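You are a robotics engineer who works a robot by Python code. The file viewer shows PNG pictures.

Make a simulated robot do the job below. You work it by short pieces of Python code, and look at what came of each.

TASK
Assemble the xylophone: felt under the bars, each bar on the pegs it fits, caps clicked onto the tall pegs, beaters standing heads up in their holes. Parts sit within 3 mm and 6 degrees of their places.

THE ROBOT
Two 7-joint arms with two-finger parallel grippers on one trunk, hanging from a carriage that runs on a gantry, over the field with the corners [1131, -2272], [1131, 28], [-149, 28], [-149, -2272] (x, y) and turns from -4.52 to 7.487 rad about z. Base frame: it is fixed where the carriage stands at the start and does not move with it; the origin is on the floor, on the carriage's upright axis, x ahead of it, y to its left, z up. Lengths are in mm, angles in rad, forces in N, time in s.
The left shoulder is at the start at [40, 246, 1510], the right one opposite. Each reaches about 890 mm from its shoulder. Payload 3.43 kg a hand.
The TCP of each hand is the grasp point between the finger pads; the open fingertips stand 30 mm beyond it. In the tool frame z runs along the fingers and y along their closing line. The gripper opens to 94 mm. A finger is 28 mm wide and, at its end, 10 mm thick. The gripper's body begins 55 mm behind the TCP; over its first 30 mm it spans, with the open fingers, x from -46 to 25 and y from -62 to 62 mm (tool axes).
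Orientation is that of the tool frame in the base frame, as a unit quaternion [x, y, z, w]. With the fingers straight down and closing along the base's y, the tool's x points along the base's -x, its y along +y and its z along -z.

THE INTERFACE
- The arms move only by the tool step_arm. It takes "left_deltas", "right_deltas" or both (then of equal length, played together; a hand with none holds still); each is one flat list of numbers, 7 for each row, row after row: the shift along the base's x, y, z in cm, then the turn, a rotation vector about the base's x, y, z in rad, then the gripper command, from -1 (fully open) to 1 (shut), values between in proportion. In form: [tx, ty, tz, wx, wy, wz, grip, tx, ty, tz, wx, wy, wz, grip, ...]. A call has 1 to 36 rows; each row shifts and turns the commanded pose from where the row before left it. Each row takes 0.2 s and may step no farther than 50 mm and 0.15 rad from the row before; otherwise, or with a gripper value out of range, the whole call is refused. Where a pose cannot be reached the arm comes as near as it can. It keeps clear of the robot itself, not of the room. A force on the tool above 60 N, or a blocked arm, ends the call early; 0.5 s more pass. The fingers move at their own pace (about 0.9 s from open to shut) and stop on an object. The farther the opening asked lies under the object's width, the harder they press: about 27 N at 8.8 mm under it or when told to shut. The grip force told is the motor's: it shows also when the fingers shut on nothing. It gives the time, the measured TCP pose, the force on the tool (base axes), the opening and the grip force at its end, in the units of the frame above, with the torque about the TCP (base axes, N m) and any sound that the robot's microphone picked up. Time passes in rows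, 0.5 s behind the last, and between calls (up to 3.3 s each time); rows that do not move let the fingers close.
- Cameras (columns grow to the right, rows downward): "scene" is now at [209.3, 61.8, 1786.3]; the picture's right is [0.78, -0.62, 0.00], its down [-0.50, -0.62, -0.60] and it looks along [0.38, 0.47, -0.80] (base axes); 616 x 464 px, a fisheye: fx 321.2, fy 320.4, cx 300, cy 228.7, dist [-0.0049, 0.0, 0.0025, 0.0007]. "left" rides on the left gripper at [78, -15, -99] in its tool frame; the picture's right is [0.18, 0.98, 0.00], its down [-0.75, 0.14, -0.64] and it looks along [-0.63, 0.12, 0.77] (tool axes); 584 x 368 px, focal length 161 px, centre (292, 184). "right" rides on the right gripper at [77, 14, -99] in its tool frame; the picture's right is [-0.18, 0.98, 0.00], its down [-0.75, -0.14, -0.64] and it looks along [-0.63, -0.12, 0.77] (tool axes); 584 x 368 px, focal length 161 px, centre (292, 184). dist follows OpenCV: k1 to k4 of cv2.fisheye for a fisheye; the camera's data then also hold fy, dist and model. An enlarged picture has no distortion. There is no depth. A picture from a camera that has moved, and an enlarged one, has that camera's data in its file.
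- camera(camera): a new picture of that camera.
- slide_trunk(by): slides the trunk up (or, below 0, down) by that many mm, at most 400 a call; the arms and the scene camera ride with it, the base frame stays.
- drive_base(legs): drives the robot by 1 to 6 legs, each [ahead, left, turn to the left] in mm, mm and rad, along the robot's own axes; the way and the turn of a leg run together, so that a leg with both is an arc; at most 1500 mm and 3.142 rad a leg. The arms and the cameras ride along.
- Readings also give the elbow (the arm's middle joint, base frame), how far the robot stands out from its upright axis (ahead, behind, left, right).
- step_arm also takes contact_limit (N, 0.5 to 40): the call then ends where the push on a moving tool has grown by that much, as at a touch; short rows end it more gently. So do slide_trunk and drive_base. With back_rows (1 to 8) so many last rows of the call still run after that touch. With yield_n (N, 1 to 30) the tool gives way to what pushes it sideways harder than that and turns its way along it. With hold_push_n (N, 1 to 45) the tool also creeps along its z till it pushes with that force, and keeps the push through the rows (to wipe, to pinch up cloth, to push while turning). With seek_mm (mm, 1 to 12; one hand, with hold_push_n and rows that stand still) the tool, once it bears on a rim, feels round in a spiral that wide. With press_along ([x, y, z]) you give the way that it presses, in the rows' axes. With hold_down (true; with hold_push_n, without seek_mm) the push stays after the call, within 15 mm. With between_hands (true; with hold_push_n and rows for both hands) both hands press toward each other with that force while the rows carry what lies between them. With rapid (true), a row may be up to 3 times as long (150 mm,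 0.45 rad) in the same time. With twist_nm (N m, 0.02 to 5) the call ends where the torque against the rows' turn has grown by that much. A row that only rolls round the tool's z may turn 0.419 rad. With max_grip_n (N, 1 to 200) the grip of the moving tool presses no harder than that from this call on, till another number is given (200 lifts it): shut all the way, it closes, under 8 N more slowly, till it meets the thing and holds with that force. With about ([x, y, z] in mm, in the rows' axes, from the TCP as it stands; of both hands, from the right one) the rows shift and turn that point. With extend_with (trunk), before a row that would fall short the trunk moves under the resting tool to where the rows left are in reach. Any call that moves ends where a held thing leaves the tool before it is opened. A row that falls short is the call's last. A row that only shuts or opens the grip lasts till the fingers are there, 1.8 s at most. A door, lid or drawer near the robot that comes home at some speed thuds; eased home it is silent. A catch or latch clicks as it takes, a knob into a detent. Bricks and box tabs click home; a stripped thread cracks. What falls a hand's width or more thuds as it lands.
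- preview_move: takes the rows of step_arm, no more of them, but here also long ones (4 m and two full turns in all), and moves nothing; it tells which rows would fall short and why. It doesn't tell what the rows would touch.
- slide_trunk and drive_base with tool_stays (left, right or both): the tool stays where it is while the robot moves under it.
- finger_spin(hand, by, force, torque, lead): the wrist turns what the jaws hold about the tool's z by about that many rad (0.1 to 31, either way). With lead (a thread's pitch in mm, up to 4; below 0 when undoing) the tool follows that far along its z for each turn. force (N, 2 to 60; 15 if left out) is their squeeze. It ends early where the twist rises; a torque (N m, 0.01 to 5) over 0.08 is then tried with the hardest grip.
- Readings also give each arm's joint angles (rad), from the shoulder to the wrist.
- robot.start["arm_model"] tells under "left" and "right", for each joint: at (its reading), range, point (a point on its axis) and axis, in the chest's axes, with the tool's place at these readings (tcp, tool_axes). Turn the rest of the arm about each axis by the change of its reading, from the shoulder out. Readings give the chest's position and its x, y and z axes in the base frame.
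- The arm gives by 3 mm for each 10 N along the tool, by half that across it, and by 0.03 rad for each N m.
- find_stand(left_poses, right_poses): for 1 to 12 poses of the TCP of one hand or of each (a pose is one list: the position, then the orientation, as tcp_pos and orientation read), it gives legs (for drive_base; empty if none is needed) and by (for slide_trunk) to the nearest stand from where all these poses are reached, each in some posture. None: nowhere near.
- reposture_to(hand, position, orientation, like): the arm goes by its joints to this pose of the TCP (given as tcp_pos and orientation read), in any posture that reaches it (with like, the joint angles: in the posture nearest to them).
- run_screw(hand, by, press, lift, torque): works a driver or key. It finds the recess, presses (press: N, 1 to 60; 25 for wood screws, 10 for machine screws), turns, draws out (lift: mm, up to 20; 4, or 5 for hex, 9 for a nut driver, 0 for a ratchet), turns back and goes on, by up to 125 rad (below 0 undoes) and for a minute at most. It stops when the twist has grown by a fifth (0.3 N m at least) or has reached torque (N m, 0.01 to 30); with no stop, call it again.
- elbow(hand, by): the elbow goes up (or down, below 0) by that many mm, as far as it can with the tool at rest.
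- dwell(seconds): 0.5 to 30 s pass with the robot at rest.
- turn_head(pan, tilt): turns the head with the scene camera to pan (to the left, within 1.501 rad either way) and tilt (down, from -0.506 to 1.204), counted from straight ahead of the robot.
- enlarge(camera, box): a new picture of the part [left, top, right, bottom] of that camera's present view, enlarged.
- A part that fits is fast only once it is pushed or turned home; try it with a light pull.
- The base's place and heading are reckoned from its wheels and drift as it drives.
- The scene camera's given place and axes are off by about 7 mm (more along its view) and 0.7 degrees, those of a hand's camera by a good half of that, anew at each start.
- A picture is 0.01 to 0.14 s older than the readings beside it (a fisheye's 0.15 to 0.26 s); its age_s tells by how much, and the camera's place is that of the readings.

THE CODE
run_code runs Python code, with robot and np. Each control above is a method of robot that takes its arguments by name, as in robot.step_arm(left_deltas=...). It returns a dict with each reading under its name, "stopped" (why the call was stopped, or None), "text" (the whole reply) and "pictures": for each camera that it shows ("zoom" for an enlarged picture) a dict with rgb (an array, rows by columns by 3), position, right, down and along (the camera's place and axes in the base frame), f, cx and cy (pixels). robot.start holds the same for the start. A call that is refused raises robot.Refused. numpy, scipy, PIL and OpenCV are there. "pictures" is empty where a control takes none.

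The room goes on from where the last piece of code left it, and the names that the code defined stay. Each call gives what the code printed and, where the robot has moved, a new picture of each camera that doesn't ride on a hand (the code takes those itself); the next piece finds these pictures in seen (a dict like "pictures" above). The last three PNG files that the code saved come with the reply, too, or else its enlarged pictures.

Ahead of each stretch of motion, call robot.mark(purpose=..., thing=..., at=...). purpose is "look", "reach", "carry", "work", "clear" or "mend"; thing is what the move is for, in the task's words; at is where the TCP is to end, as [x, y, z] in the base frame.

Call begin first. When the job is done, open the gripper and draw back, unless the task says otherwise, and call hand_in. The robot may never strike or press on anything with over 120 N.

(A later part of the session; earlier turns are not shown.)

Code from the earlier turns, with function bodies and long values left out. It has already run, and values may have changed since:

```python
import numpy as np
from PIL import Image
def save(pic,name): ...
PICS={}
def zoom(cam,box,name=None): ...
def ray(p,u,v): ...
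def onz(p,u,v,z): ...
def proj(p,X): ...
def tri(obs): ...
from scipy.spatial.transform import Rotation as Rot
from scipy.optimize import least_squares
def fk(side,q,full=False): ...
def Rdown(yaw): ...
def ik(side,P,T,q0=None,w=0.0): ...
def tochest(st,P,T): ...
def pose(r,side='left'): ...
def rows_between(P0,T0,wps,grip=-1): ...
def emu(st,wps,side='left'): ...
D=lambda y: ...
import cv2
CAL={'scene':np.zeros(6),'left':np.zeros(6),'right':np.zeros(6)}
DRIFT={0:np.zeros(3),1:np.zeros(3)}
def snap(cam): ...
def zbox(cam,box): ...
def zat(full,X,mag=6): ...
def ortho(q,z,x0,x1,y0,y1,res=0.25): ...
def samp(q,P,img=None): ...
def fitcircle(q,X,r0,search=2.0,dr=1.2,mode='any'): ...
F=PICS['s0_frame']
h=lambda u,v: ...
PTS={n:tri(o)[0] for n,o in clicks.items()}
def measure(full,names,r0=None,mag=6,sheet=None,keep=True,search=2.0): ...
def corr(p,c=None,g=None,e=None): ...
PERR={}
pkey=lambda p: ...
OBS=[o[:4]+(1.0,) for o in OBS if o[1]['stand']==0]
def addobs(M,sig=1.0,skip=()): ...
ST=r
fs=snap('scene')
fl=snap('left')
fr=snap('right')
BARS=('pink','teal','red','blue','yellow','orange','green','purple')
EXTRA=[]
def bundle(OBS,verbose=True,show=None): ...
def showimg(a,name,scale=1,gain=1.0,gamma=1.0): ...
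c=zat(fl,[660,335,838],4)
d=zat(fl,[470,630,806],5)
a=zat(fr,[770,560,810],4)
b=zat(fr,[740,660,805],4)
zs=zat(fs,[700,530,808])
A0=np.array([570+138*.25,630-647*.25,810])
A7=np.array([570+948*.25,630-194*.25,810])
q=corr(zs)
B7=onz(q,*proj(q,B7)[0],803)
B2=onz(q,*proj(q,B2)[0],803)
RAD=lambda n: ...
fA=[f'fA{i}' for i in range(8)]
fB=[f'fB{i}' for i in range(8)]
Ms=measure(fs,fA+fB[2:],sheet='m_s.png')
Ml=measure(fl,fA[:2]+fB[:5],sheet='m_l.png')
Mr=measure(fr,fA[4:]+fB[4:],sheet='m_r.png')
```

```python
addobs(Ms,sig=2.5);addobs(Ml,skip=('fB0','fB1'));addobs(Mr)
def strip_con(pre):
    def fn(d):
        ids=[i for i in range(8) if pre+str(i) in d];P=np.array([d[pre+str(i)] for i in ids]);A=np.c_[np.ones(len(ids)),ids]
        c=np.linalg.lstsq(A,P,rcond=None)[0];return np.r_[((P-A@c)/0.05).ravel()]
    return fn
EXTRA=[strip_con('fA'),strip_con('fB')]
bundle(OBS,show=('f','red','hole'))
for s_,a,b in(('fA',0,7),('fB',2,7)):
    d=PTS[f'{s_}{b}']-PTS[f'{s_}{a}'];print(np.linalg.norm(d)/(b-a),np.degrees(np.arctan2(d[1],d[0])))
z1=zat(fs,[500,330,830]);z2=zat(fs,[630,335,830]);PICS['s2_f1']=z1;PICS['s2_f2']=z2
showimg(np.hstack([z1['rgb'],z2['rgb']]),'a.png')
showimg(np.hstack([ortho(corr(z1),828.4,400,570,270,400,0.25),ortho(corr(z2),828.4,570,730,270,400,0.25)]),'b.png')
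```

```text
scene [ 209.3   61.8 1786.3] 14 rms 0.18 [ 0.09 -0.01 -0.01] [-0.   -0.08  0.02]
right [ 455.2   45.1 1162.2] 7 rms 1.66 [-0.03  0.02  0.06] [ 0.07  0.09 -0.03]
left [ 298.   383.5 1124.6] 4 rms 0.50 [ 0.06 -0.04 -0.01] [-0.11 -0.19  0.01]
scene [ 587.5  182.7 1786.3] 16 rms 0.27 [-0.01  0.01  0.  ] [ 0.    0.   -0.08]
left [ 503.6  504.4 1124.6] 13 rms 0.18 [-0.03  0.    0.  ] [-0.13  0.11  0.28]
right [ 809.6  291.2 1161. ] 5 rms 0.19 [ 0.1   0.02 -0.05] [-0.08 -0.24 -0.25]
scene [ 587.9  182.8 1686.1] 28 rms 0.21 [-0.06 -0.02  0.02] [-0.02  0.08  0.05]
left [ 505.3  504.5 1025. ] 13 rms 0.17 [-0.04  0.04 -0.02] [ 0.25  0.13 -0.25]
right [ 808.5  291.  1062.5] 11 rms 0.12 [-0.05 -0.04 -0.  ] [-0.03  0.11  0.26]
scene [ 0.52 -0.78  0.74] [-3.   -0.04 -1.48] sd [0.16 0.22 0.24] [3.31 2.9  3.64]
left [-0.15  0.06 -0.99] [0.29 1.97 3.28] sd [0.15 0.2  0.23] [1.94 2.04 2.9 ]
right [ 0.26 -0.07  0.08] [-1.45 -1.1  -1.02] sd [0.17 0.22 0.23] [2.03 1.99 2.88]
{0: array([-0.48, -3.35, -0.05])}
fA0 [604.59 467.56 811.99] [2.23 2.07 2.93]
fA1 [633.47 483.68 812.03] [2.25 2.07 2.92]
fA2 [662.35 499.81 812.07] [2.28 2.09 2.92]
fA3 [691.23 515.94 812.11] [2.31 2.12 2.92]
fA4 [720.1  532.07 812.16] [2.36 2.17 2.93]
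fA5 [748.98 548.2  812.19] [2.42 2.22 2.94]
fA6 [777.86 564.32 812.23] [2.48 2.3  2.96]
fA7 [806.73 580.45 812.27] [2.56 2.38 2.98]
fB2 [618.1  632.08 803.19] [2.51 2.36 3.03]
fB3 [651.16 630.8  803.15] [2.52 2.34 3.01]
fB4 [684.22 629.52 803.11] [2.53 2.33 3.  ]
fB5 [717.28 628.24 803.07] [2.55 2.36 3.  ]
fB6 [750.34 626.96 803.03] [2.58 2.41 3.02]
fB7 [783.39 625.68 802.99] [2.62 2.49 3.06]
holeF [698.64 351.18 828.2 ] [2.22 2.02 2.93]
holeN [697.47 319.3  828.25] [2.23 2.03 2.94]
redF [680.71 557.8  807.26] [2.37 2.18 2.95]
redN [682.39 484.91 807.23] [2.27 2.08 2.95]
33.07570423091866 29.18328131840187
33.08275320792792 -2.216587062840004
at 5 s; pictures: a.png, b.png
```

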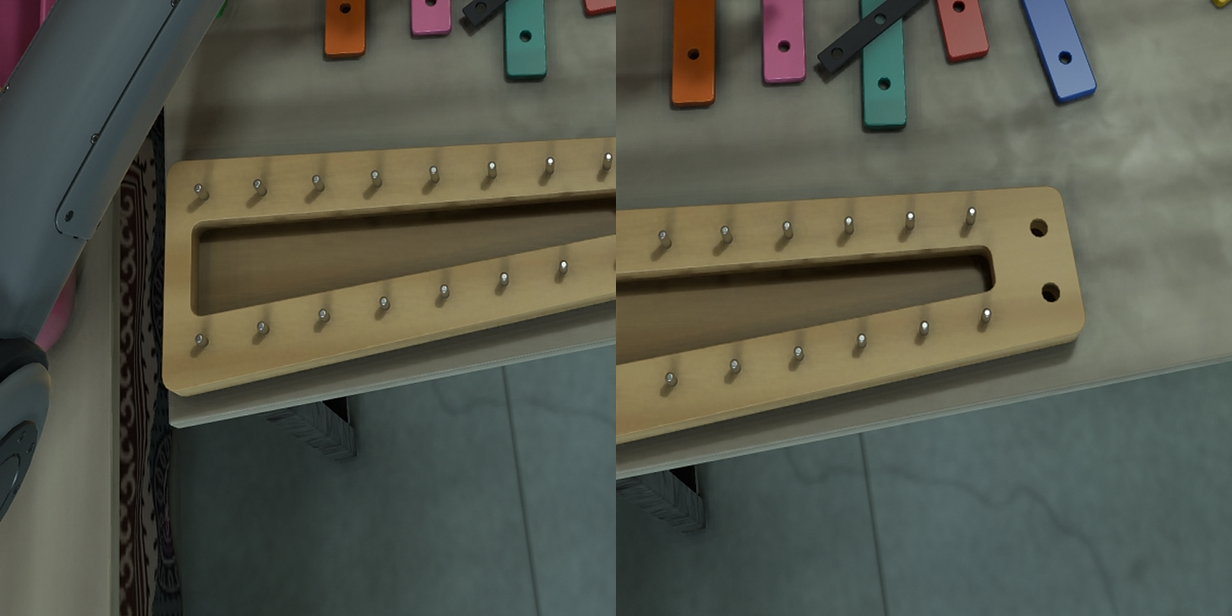

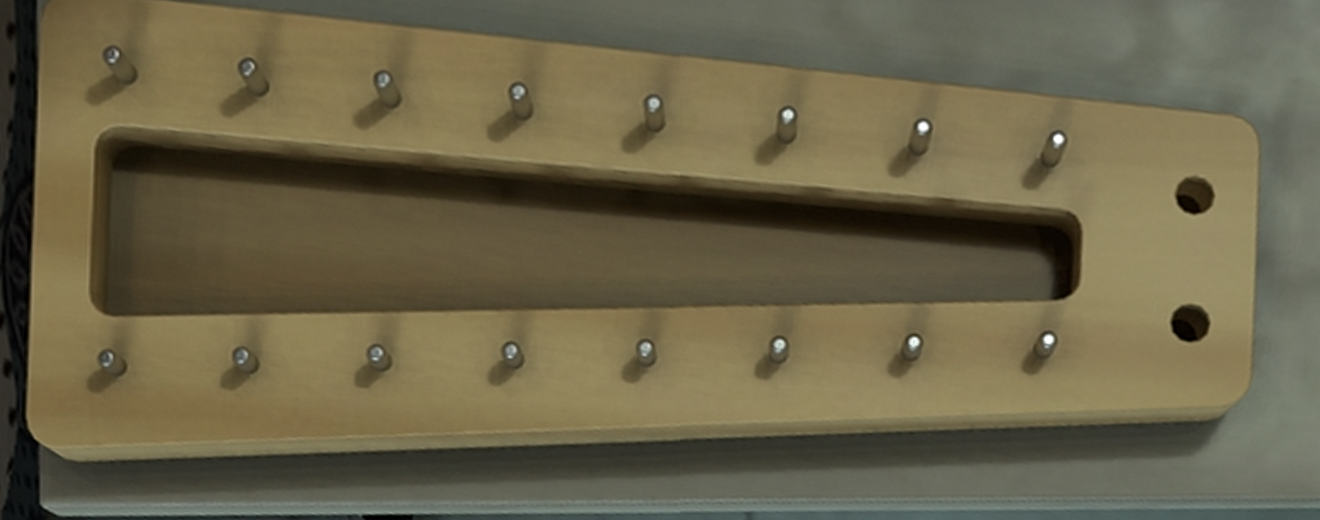

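```python
f0={'T':[(101,329),(149,298.5),(196,268),(242.5,238),(288,209),(332.5,180.5),(376.5,152.5),(419.5,125)],'S':[(180,436),(225,398),(269,360),(311.5,323.5),(353,288.5),(394,254),(434,220),(473,187)]}
f2={'T':[(113,56),(247,67),(383,79),(518,92),(653,104),(788,116),(923,128),(1058,140)],'S':[(107,358),(241,356),(376,354),(511,351),(646,349),(779,346),(913,344),(1048,341)]}
q0=corr(F);q2=corr(z1)
for k in 'TS':
    for i in range(8):
        u,v=f2[k][i];uv=proj(q2,np.array([400+u*.25,400-v*.25,828.4]))[0]
        X,e=tri([(q0,*f0[k][i]),(q2,*uv)]);PTS[f'p{k}{i}']=X;print(k,i,X,e)
tiles=[]
for n in('pT5','pT6','pT7','pS7'):
    z=zat(fl,PTS[n]-[0,0,10]);q=corr(z);im=z['rgb'].copy();X=PTS[n]
    for zz,rr in((X[2],1.7),(828.2,2.5)):
        uv=proj(q,np.array([[X[0]+rr*np.cos(a),X[1]+rr*np.sin(a),zz] for a in np.linspace(0,6.28,24)]))
        cv2.polylines(im,[np.int32(uv*16)],True,(0,255,0),1,cv2.LINE_AA,4)
    tiles.append(im)
showimg(np.vstack([np.hstack(tiles[:2]),np.hstack(tiles[2:])]),'a.png')
```

```text
T 0 [432.11 381.05 849.73] [0.1, 0.1]
T 1 [464.72 378.4  849.05] [0.0, 0.0]
T 2 [497.76 375.83 848.1 ] [0.1, 0.1]
T 3 [530.72 372.73 848.43] [0.3, 0.3]
T 4 [563.68 369.84 848.16] [0.2, 0.2]
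T 5 [596.66 366.95 847.97] [0.3, 0.3]
T 6 [629.64 363.88 848.27] [0.2, 0.2]
T 7 [662.59 360.84 848.58] [0.1, 0.1]
S 0 [429.29 308.54 842.41] [0.1, 0.1]
S 1 [462.21 309.09 842.22] [0.2, 0.2]
S 2 [495.41 309.69 842.66] [0.3, 0.3]
S 3 [528.54 310.58 842.07] [0.4, 0.4]
S 4 [561.71 311.31 840.95] [0.5, 0.5]
S 5 [594.51 311.77 841.69] [0.3, 0.3]
S 6 [627.45 312.17 842.47] [0.3, 0.3]
S 7 [660.68 312.87 842.27] [0.3, 0.3]
at 5 s; pictures: a.png
```

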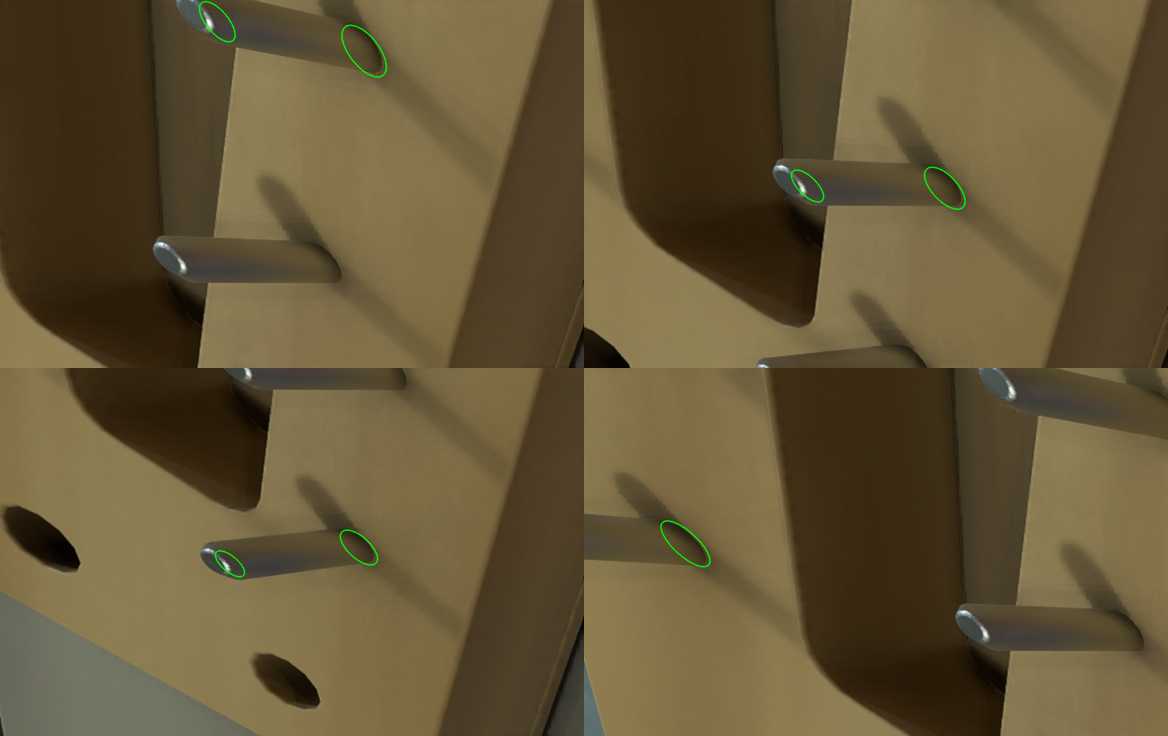

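```python
def toolpts(r,pts,side='left'):
    P,T=pose(r,side);return P+np.atleast_2d(pts)@T.T
tiles=[];FZ=[]
for sy in(-1,1):
    z=zat(fl,toolpts(ST,[0,sy*49,15])[0],4);FZ.append(z);q=corr(z,e=np.zeros(6));im=np.clip(255*(z['rgb']/255.)**0.6,0,255).astype(np.uint8)
    for poly in([[14,47,0],[14,47,30],[-14,47,30],[-14,47,0]],[[14,47,30],[14,57,30]],[[0,47,30],[0,47,25]]):
        uv=proj(q,toolpts(ST,np.array(poly)*[1,sy,1]));cv2.polylines(im,[np.int32(uv*16)],False,(0,255,0),1,cv2.LINE_AA,4)
    tiles.append(im)
showimg(np.hstack(tiles),'a.png',1.3)
z=zat(fs,toolpts(ST,[0,-49,15])[0]);q=corr(z);im=np.clip(255*(z['rgb']/255.)**0.6,0,255).astype(np.uint8)
for poly in([[14,-57,0],[14,-57,30],[-14,-57,30],[-14,-57,0]],):
    uv=proj(q,toolpts(ST,np.array(poly)));cv2.polylines(im,[np.int32(uv*16)],False,(0,255,0),1,cv2.LINE_AA,4)
showimg(im[150:450,150:450],'b.png',3)
```

```text
at 5 s; pictures: a.png, b.png
```

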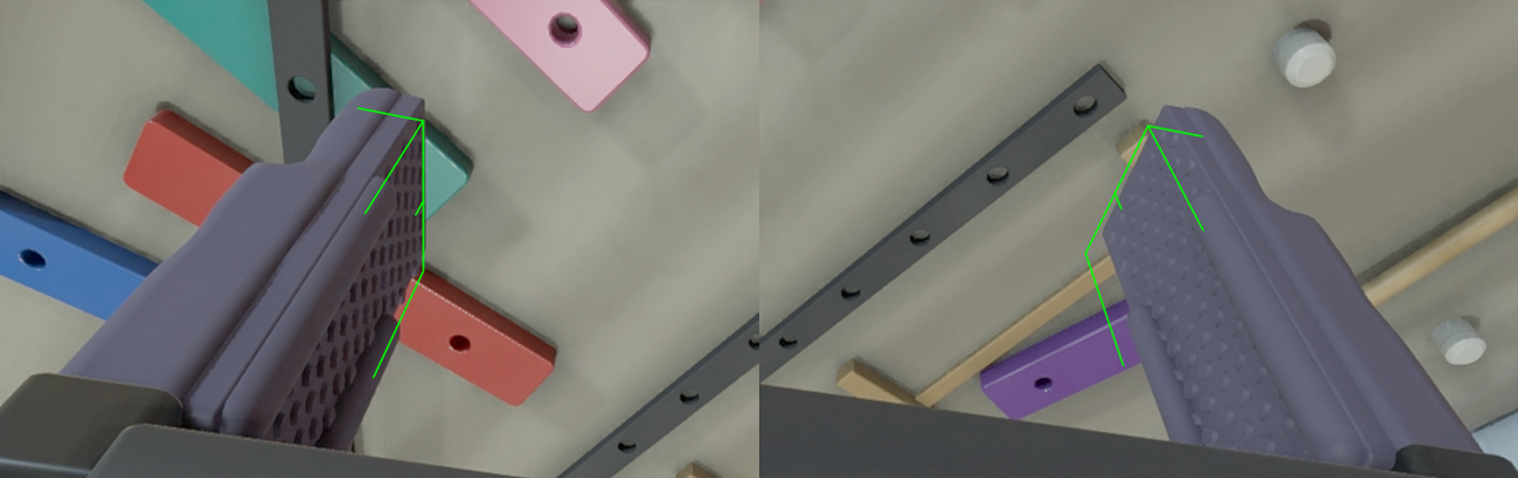

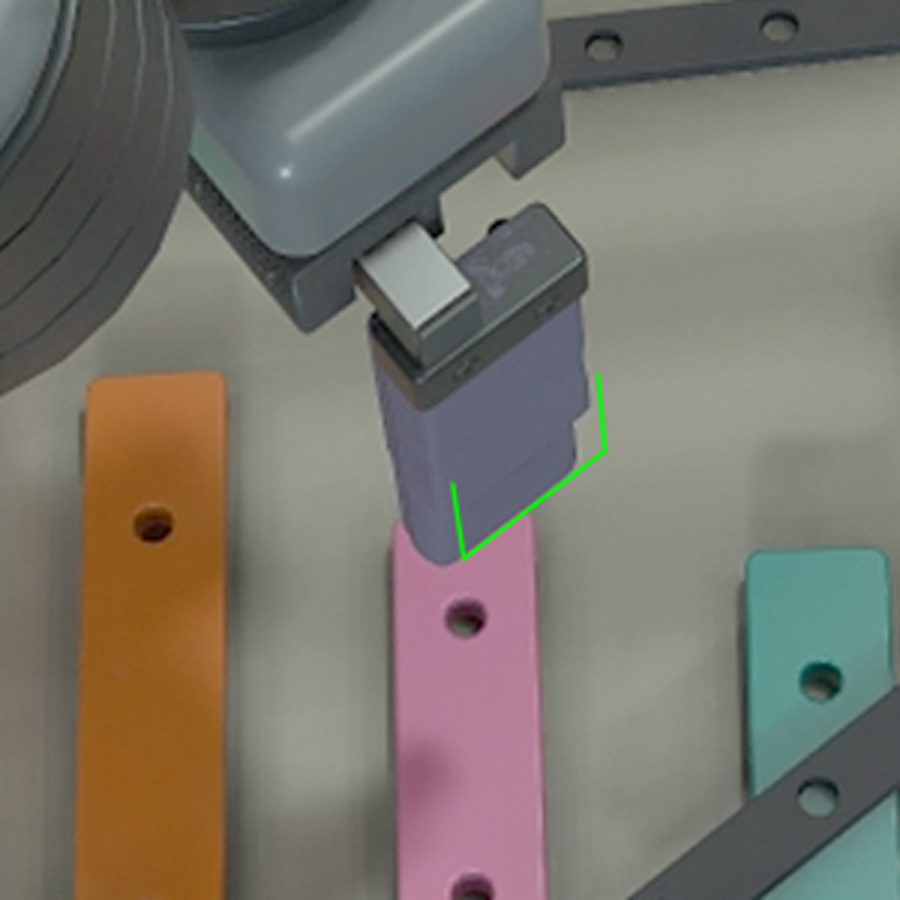

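```python
def grid(im,step=20,sc=2,off=(0,0)):
    im=cv2.resize(np.clip(255*(im/255.)**0.55,0,255).astype(np.uint8),None,fx=sc,fy=sc,interpolation=cv2.INTER_CUBIC)
    H,W=im.shape[:2]
    for x in range(0,W//sc,step):cv2.line(im,(x*sc,0),(x*sc,6),(255,255,0));cv2.putText(im,str(x+off[0]),(x*sc+2,16),0,0.35,(255,255,0))
    for y in range(0,H//sc,step):cv2.line(im,(0,y*sc),(6,y*sc),(255,255,0));cv2.putText(im,str(y+off[1]),(8,y*sc+4),0,0.35,(255,255,0))
    return im
FZ=[zat(fl,toolpts(ST,[4,sy*47,30])[0],6) for sy in(-1,1)]
showimg(np.hstack([grid(z['rgb'][30:330,180:420],20,3,(180,30)) for z in FZ]),'a.png')
FZR=[zat(fr,toolpts(ST,[0,sy*47,30],'right')[0],6) for sy in(-1,1)]
showimg(np.hstack([grid(z['rgb'][30:330,180:420],20,3,(180,30)) for z in FZR]),'b.png')
```

```text
at 5 s; pictures: a.png, b.png
```

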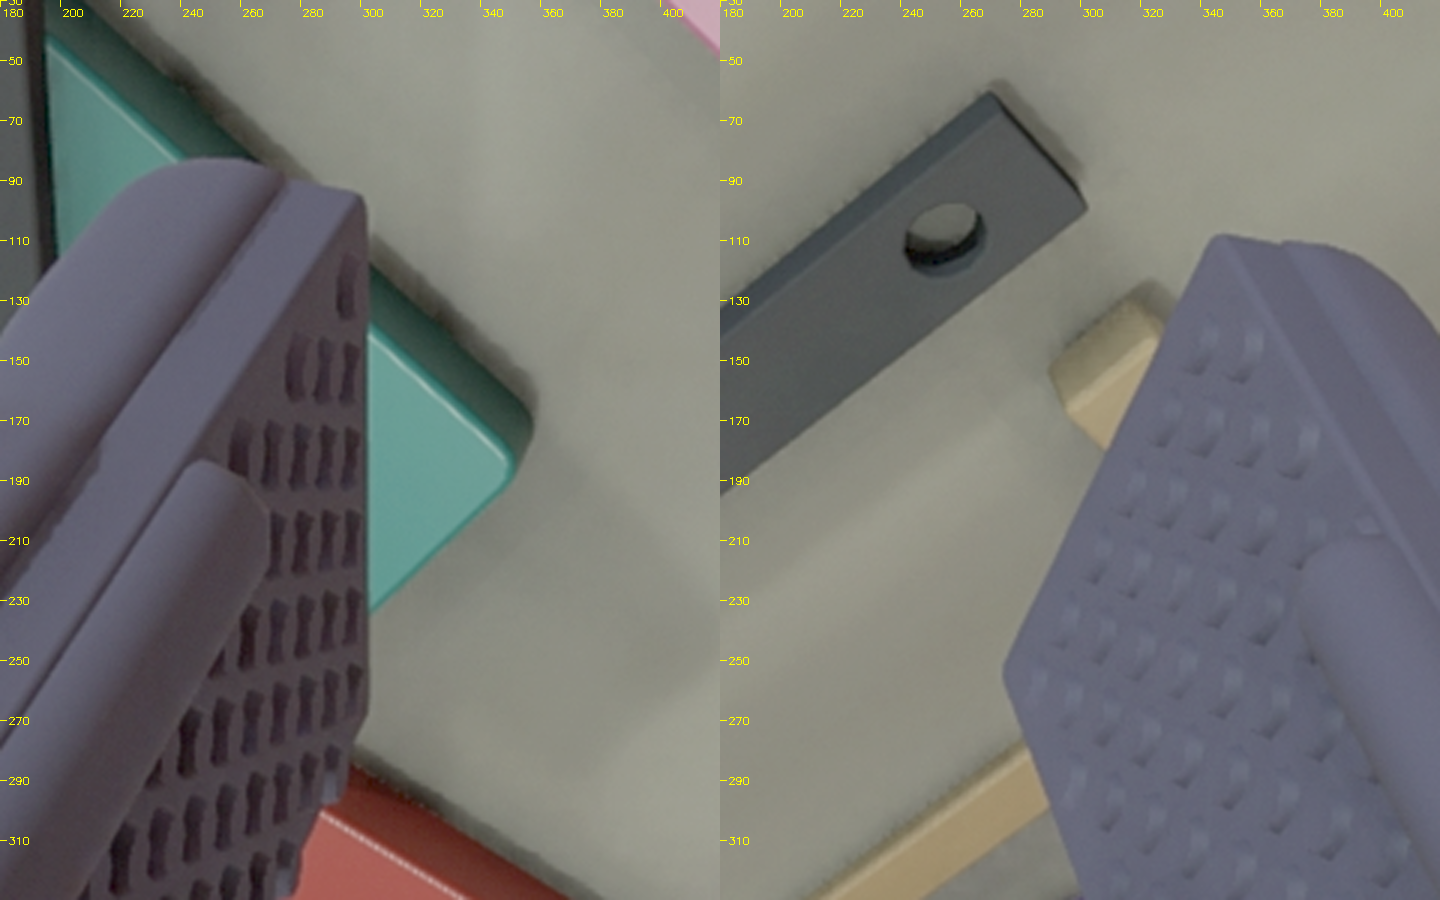

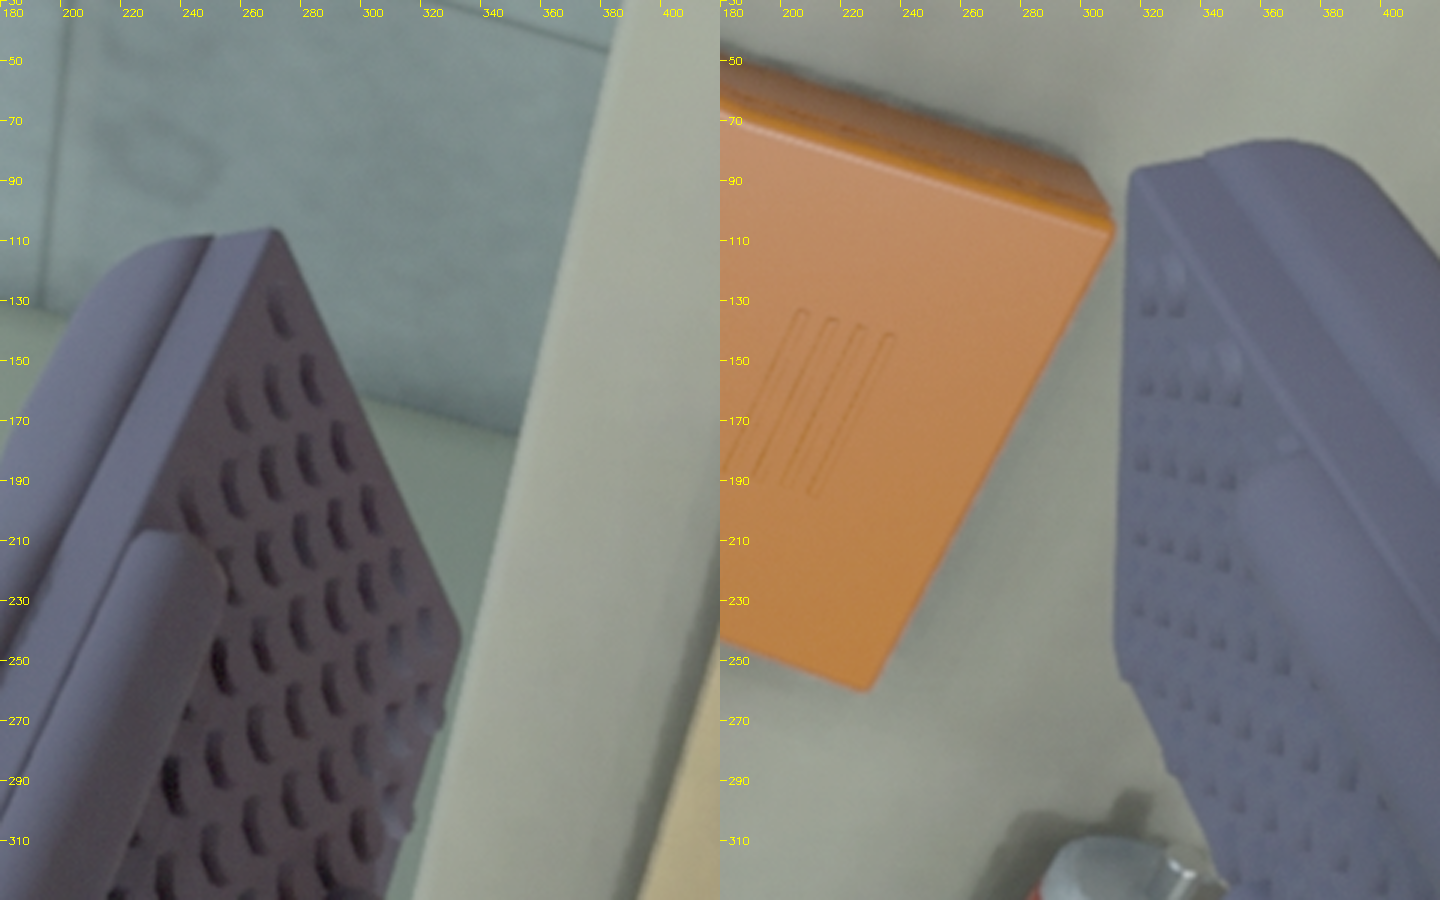

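```python
FC={'left':[(FZ[0],302,94.5,1,-1),(FZ[0],303,268,-1,-1),(FZ[1],343.5,107,1,1),(FZ[1],273.5,254,-1,1)],'right':[(FZR[0],273.5,105,1,-1),(FZR[0],334,242,-1,-1),(FZR[1],316,86,1,1),(FZR[1],311,252,-1,1)]}
for side in FC:
    P,T=pose(ST,side)
    p=FC[side][0][0];print(side,'cam in tool',T.T@(p['position']-P),T.T@p['right'],T.T@p['down'],T.T@p['along'])
    for c in(np.zeros(6),CAL[side]):
        for z,u,v,sx,sy in FC[side]:
            o,d=ray(corr(z,c,e=np.zeros(6)),u,v);o=T.T@(o-P);d=T.T@d
            print(sx,sy,o+d*(30-o[2])/d[2],end=' ')
        print()
for k in('c0_left','c0_right','c1_left','c1_right'):
    p=PICS[k];r_=robot.start if k[1]=='0' else None
    if r_:P,T=pose(r_,p['cam']);print(k,T.T@(p['position']-P))
```

```text
left cam in tool [ 77.12 -16.62 -98.2 ] [0.18 0.98 0.  ] [-0.75  0.14 -0.64] [-0.63  0.12  0.77]
1 -1 [ 21.83 -47.38  30.  ] -1 -1 [ -5.57 -47.55  30.  ] 1 1 [20.74 48.14 30.  ] -1 1 [-6.68 48.1  30.  ] 
1 -1 [ 17.63 -46.72  30.  ] -1 -1 [ -9.7  -46.54  30.  ] 1 1 [18.27 47.82 30.  ] -1 1 [-8.88 48.22 30.  ] 
right cam in tool [ 78.2   14.97 -98.31] [-0.19  0.98  0.  ] [-0.75 -0.14 -0.64] [-0.63 -0.12  0.77]
1 -1 [ 12.64 -43.95  30.  ] -1 -1 [-14.67 -44.02  30.  ] 1 1 [13.4  51.18 30.  ] -1 1 [-15.    51.45  30.  ] 
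1 -1 [ 15.21 -44.99  30.  ] -1 -1 [-11.96 -45.05  30.  ] 1 1 [15.74 49.97 30.  ] -1 1 [-12.53  50.15  30.  ] 
c0_left [ 76.  -14.5 -98.1]
c0_right [ 78.5  14.5 -99.4]
at 5 s; pictures: none, as the robot has not moved
```

```python
def nommount(side):
    s=1 if side=='left' else -1;a=np.radians(10.53)*s;t=np.radians(39.96)
    right=np.array([np.sin(a),np.cos(a),0]);fw=np.array([-np.cos(a),np.sin(a),0])
    along=fw*np.sin(t)+np.array([0,0,np.cos(t)]);down=np.cross(along,right)
    return np.array([78,-14.5*s,-98.7]),np.c_[right,down,along]
print(nommount('left'))
def mount(side,c=None):
    c=CAL[side] if c is None else c;p,Rc=nommount(side)
    return p+Rc@c[3:6],Rc@Rot.from_rotvec(c[:3]).as_matrix()
FCN={s:[((u+.5-z['cx'])/z['f'],(v+.5-z['cy'])/z['f'],sx,sy) for z,u,v,sx,sy in FC[s]] for s in FC}
def fingerres(side,c):
    p,Rc=mount(side,c);Q=[]
    for x,y,sx,sy in FCN[side]:
        d=Rc@[x,y,1];Q.append(p+d*(30-p[2])/d[2])
    Q=np.array(Q)
    return np.array([Q[:,0].mean()/0.4,Q[:,1].mean()/0.2,((Q[2,1]+Q[3,1]-Q[0,1]-Q[1,1])/4-47.3)/0.4,((Q[0,0]+Q[1,0]-Q[2,0]-Q[3,0])/2)/0.3,((Q[0,1]+Q[2,1]-Q[1,1]-Q[3,1])/2)/0.2]),Q
CALRES=[lambda cal:fingerres('left',cal['left'])[0],lambda cal:fingerres('right',cal['right'])[0]]
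SIGP=np.r_[[.001]*3,[.7]*3]
def bundle(OBS,verbose=True,show=None,nfev=12):
    from scipy.sparse import lil_matrix
    names=sorted({o[0] for o in OBS});cams=['scene','left','right'];stands=[s for s in DRIFT if s!=1]
    groups={}
    for o in OBS:groups.setdefault(pkey(o[1]),[]).append(o)
    keys=list(groups);G=[]
    for kk in keys:
        g=groups[kk];p=g[0][1]
        xy=np.array([[(o[2]+.5-o[1]['cx'])/o[1]['f'],(o[3]+.5-o[1]['cy'])/o[1]['f']] for o in g]);sg=np.array([o[4]/o[1]['f'] for o in g])
        U,_,Vt=np.linalg.svd(np.c_[p['right'],p['down'],p['along']])
        G.append((cams.index(p['cam']),p['stand'],np.array(p['position']),U@Vt,[names.index(o[0]) for o in g],xy,sg))
    x0=np.r_[np.concatenate([CAL[c] for c in cams]),np.concatenate([DRIFT[s] for s in stands]),np.concatenate([PERR.get(kk,np.zeros(6)) for kk in keys]),np.concatenate([PTS[n] for n in names])]
    bars=[i for i,n in enumerate(names) if n[:-1] in BARS]
    k0=18+3*len(stands);k=k0+6*len(keys);ci=np.array([g[0] for g in G])
    def f(x,raw=False):
        C=x[:18].reshape(3,6);cal=dict(zip(cams,C));dr={s:x[18+3*i:21+3*i] for i,s in enumerate(stands)};P=x[k:].reshape(-1,3);E=x[k0:k].reshape(-1,6);out=[]
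        CE=C[ci]+E;Rs=Rot.from_rotvec(CE[:,:3]).as_matrix()
        for (_,s,pos,Rc,idx,xy,sg),ce,Re in zip(G,CE,Rs):
            pos=pos+Rc@ce[3:];Rn=Rc@Re
            if s!=1:
                g=dr[s];cs,sn=np.cos(g[2]),np.sin(g[2]);Rz=np.array([[cs,-sn,0],[sn,cs,0],[0,0,1]]);pos=Rz@pos+[g[0],g[1],0];Rn=Rz@Rn
            Y=(P[idx]-pos)@Rn
            out.append(((Y[:,:2]/Y[:,2:]-xy)/sg[:,None]).ravel())
        if raw:return out
        out.append(cal['scene']/np.r_[[.012]*3,5,5,10])
        for c in('left','right'):out.append(cal[c]/np.r_[[.008]*3,3,3,5])
        for s in stands:out.append(dr[s]/[8,8,.01])
        out.append((E/SIGP).ravel())
        out.append((P[bars,2]-P[bars,2].mean())/0.2)
        d=dict(zip(names,P))
        for fn in EXTRA:out.append(np.atleast_1d(fn(d)))
        for fn in CALRES:out.append(fn(cal))
        return np.concatenate(out)
    r=least_squares(f,x0,x_scale='jac',max_nfev=5);r=least_squares(f,r.x,loss='soft_l1',f_scale=2,x_scale='jac',max_nfev=nfev);x=r.x
    for i,c in enumerate(cams):CAL[c]=x[6*i:6*i+6]
    for i,s in enumerate(stands):DRIFT[s]=x[18+3*i:21+3*i]
    for kk,e in zip(keys,x[k0:k].reshape(-1,6)):PERR[kk]=e
    for n,P in zip(names,x[k:].reshape(-1,3)):PTS[n]=P
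    sd=np.sqrt(np.diag(np.linalg.inv(r.jac.T@r.jac)))
    if verbose:
        for kk,o in zip(keys,f(x,True)):print(kk[0],np.array(kk[1:]),len(o)//2,f'rms {np.sqrt(np.mean(o**2)):.2f}',np.degrees(PERR[kk][:3]),PERR[kk][3:])
        for i,c in enumerate(cams):print(c,np.degrees(CAL[c][:3]),CAL[c][3:],'sd',np.degrees(sd[6*i:6*i+3]),sd[6*i+3:6*i+6])
        print({s:DRIFT[s]*[1,1,57.3] for s in stands})
        for j,n in enumerate(names):
            if show is None or any(n.startswith(s) for s in show):print(n,PTS[n],sd[k+3*j:k+3*j+3])
old={k:v.copy() for k,v in PTS.items()}
bundle(OBS,show=('fA0','fA7','fB2','fB7','red','hole'))
for s_ in('left','right'):print(fingerres(s_,CAL[s_]))
```

```text
(array([ 78. , -14.5, -98.7]), array([[ 0.18, -0.75, -0.63],
       [ 0.98,  0.14,  0.12],
       [ 0.  , -0.64,  0.77]]))
scene [ 209.3   61.8 1786.3] 14 rms 0.18 [ 0.05 -0.   -0.01] [-0.   -0.37  0.09]
right [ 455.2   45.1 1162.2] 7 rms 1.64 [-0.01  0.01  0.03] [ 0.17  0.32 -0.05]
left [ 298.   383.5 1124.6] 4 rms 0.51 [ 0.03 -0.02 -0.  ] [-0.31 -0.74 -0.  ]
scene [ 587.5  182.7 1786.3] 16 rms 0.26 [-0.01  0.01  0.  ] [ 0.07  0.06 -0.16]
left [ 503.6  504.4 1124.6] 13 rms 0.17 [-0.   -0.    0.01] [-0.1   0.16  0.42]
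right [ 809.6  291.2 1161. ] 5 rms 0.13 [ 0.03  0.01 -0.02] [-0.1  -0.57 -0.46]
scene [ 587.9  182.8 1686.1] 28 rms 0.21 [-0.04 -0.01  0.01] [-0.07  0.33  0.08]
left [ 505.3  504.5 1025. ] 13 rms 0.19 [-0.02  0.02 -0.02] [ 0.42  0.2  -0.44]
right [ 808.5  291.  1062.5] 11 rms 0.10 [-0.02 -0.02  0.01] [0.02 0.55 0.52]
scene [ 0.56 -0.6   0.98] [-0.    1.09  1.42] sd [0.15 0.17 0.12] [2.88 2.57 1.97]
left [-0.09 -0.12 -0.74] [-3.03  5.12  6.54] sd [0.16 0.15 0.1 ] [0.48 0.55 1.03]
right [ 0.19 -0.27  0.32] [-3.16 -0.11  1.  ] sd [0.16 0.15 0.09] [0.47 0.55 1.05]
{0: array([ 0.44,  0.79, -0.03])}
fA0 [609.35 467.44 812.1 ] [0.71 0.63 1.3 ]
fA7 [811.34 578.9  812.5 ] [0.9  1.05 1.41]
fB2 [623.63 631.4  803.35] [0.83 1.05 1.51]
fB7 [788.32 624.1  803.27] [0.93 1.21 1.5 ]
holeF [702.42 350.94 828.4 ] [0.8  0.61 1.35]
holeN [701.07 319.17 828.47] [0.83 0.62 1.38]
redF [685.66 557.02 807.41] [0.77 0.79 1.31]
redN [686.94 484.34 807.39] [0.74 0.68 1.3 ]
(array([ 0.4 ,  0.02,  0.06, -0.02, -0.46]), array([[ 13.81, -47.32,  30.  ],
       [-13.49, -47.33,  30.  ],
       [ 13.74,  47.23,  30.  ],
       [-13.41,  47.43,  30.  ]]))
(array([-0.21,  0.08,  0.15,  0.92, -0.  ]), array([[ 13.59, -47.28,  30.  ],
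       [-13.48, -47.41,  30.  ],
       [ 13.87,  47.31,  30.  ],
       [-14.32,  47.44,  30.  ]]))
at 5 s; pictures: none, as the robot has not moved
```

```python
from scipy.spatial.transform import Slerp
from scipy.interpolate import PchipInterpolator
G=lambda w:float(np.clip(1-2*w/94,-1,1))
CMD={'P':np.array([564.2,557.0,926.9]),'T':Rdown(np.radians(29.8)),'g':-1.0}
LOG=[]
def yawof(T):return np.degrees(np.arctan2(-T[1,0],-T[0,0]))
def plan(wps,g=None,step=38,rstep=0.13,nmin=1,blend=25,gspan=(0,1)):
    "smooth rows through waypoints (P,T or None); corners are rounded, ends eased"
    Ps=[CMD['P']]+[np.array(w[0],float) for w in wps];Ts=[CMD['T']]
    for w in wps:Ts.append(w[1] if len(w)>1 and w[1] is not None else Ts[-1])
    seg=[max(np.linalg.norm(Ps[i+1]-Ps[i]),np.linalg.norm(Rot.from_matrix(Ts[i+1]@Ts[i].T).as_rotvec())*step/rstep,1e-3) for i in range(len(wps))]
    S=np.r_[0,np.cumsum(seg)];Ltot=S[-1];s=np.linspace(0,Ltot,801);ds=Ltot/800
    P=np.stack([np.interp(s,S,np.array(Ps)[:,k]) for k in range(3)],1);Q=Slerp(S,Rot.from_matrix(Ts))(np.clip(s,0,Ltot)).as_quat()
    for i in range(1,len(Q)):
        if Q[i]@Q[i-1]<0:Q[i]*=-1
    if len(wps)>1:
        A=np.c_[P,Q];B=A.copy();cs=np.vstack([0*A[:1],np.cumsum(A,0)])
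        for i in range(801):
            w=int(min(blend/ds,i*0.6,(800-i)*0.6));B[i]=(cs[i+w+1]-cs[i-w])/(2*w+1)
        P,Q=B[:,:3],B[:,3:]
    n=nmin
    while True:
        v=np.minimum(1,np.minimum(np.arange(n)+.8,n-np.arange(n)-.4)/2.2);u=np.r_[0,np.cumsum(v)]/v.sum()
        if np.diff(u).max()*Ltot<=step:break
        n+=1
    Pn=np.stack([np.interp(u*Ltot,s,P[:,k]) for k in range(3)],1);Rn=Rot.from_quat(np.stack([np.interp(u*Ltot,s,Q[:,k]) for k in range(4)],1))
    g0=CMD['g'];g1=g0 if g is None else g;rows=[]
    for i in range(n):
        a=np.clip((u[i+1]-gspan[0])/max(gspan[1]-gspan[0],1e-6),0,1)
        rows.append(list((Pn[i+1]-Pn[i])/10)+list((Rn[i+1]*Rn[i].inv()).as_rotvec())+[g0+(g1-g0)*a])
    return np.array(rows)
def run(rows,quiet=False,**kw):
    global ST
    rows=np.array(rows,float).reshape(-1,7)
    r=robot.step_arm(left_deltas=[float(x) for x in rows.ravel()],**kw);ST=r
    P,T=pose(r)
    if r['stopped']:
        print('STOPPED:',r['stopped']);CMD['P']=P.copy();CMD['T']=T.copy()
    else:
        CMD['P']=CMD['P']+rows[:,:3].sum(0)*10
        for w in rows[:,3:6]:CMD['T']=Rot.from_rotvec(w).as_matrix()@CMD['T']
    CMD['g']=rows[-1,6];LOG.append((CMD['P'].copy(),CMD['T'].copy(),r))
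    extra=[l for l in r['text'].split('\n') if not l.startswith(('time','left_','right_','trunk','robot x','stands','chest','head'))]
    print(f"t {r['time']} rows {len(rows)} tcp",P,'-cmd',P-CMD['P'],'rot',np.degrees(Rot.from_matrix(T@CMD['T'].T).as_rotvec()),'F',np.array(r['left_wrist_force']),'M',np.array(r['left_wrist_torque']),'w',r['left_gripper_width'],'gf',r['left_grasp_force'],'cz',r['chest position'][2],extra)
    if not quiet:print('   q',np.array(r['left_joint angles']),'elbow',r['left_elbow'])
    return r
def prev(rows):return robot.preview_move(left_deltas=[float(x) for x in np.array(rows).ravel()])['text']
def mark(p,t,at):robot.mark(purpose=p,thing=t,at=[float(round(x,1)) for x in at])
cA=(PTS['fA0']+PTS['fA7'])/2;d=PTS['fA7']-PTS['fA0'];yA=np.degrees(np.arctan2(d[1],d[0]));print(cA,yA)
tgt=np.array([cA[0],cA[1],807.4+30+24])
rows=plan([(tgt+[-15,3,22],D(yA)),(tgt,D(yA))],g=G(28));print(prev(rows))
mark('reach','felt strip',tgt);r=run(rows)
fl=snap('left');print('cam',fl['position']-(CMD['P']+CMD['T']@nommount('left')[0]))
showimg(fl['rgb'],'l.png',2,gamma=0.7)
```

```text
[710.34 523.17 812.3 ] 28.889084168605237
every row is in reach
t 6.4 rows 7 tcp [711.2 523.5 862.3] -cmd [0.86 0.33 0.9 ] rot [-0.2   0.3   0.18] F [ 1.2 -0.3  0.2] M [-0.01  0.   -0.03] w 28.3 gf 0.0 cz 1408.1 ["left joints allow a turn about the tool's z of: [4.712, -3.84]"]
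   q [ 0.17  0.02  0.1   1.41  0.04 -1.58 -0.15] elbow [419.4, 309.5, 1081.1]
cam [1.45 0.91 0.8 ]
at 6 s; pictures: scene, l.png
```

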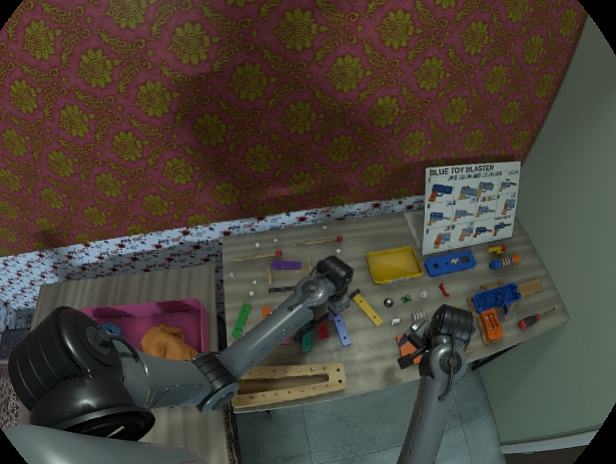

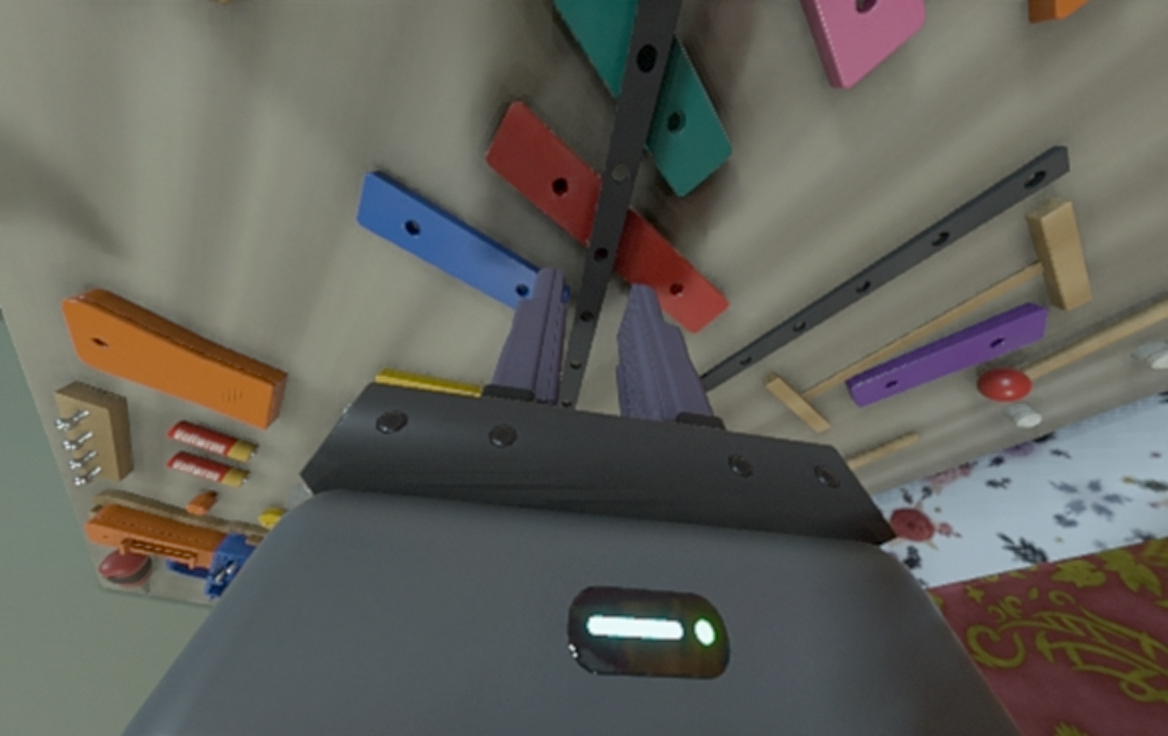

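```python
fs=snap('scene')
zb1=zat(fs,[520,690,803]);zb2=zat(fs,[720,730,803]);PICS['s3_b1']=zb1;PICS['s3_b2']=zb2
showimg(np.hstack([ortho(corr(zb1),805,400,640,580,900,0.33333),ortho(corr(zb2),805,640,850,580,900,0.33333)]),'a.png',gamma=0.8)
PTS['purpleN']=onz(corr(fl),*h(997,343),807.4);PTS['purpleF']=onz(corr(fl),*h(891,384),807.4)
PTS['fB1']=2*PTS['fB2']-PTS['fB3'];PTS['fB0']=2*PTS['fB1']-PTS['fB2']
Ml=measure(fl,fA[1:6]+['redN','redF','tealF','blueN','blueF','purpleN','purpleF']+fB[:4],sheet='m_l.png');print()
Ms=measure(fs,['greenN','greenF','orangeF','purpleN','purpleF','yellowN','yellowF','holeN','holeF','blueN'],sheet='m_s.png')
```

```text
fA1       [-0.04  1.42  0.  ] r 3.39 rms 0.08
fA2       [0.06 1.36 0.  ] r 3.11 rms 0.08
fA3       [0.18 1.4  0.  ] r 3.24 rms 0.19
fA4       [0.4 1.3 0. ] r 3.16 rms 0.27
fA5       [0.59 1.93 0.  ] r 3.43 rms 0.07
redN      [0.29 1.58 0.  ] r 3.28 rms 0.12
redF      [0.22 1.96 0.  ] r 3.43 rms 0.14
tealF     [0.03 1.87 0.  ] r 3.31 rms 0.17
blueN     [0.55 1.26 0.  ] r 3.55 rms 0.13
blueF     [0.62 1.42 0.  ] r 3.63 rms 0.14
purpleN   [ 0.17 -0.89  0.  ] r 3.29 rms 0.20
purpleF   [-0.01 -0.13  0.  ] r 3.38 rms 0.18
fB0       [-0.03  2.34  0.  ] r 3.43 rms 0.07
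fB1       [-0.01  2.29  0.  ] r 3.44 rms 0.08
fB2       [0.1  2.27 0.  ] r 3.42 rms 0.08
fB3       [0.21 2.26 0.  ] r 3.43 rms 0.08

greenN    [-0.07 -0.71  0.  ] r 3.55 rms 0.07
greenF    [-0.27 -0.47  0.  ] r 3.54 rms 0.04
orangeF   [-0.62 -0.02  0.  ] r 3.06 rms 0.22
purpleN   [-0.33 -3.34  0.  ] r 3.41 rms 0.04
purpleF   [-0.71 -2.77  0.  ] r 3.38 rms 0.08
yellowN   [-0.51 -0.28  0.  ] r 3.47 rms 0.05
yellowF   [-0.59 -0.1   0.  ] r 3.42 rms 0.07
holeN     [-0.44 -0.06  0.  ] r 4.68 rms 0.07
holeF     [-0.33 -0.16  0.  ] r 4.70 rms 0.09
blueN     [-0.34 -0.21  0.  ] r 3.89 rms 0.07
at 6 s; pictures: a.png, m_l.png, m_s.png
```

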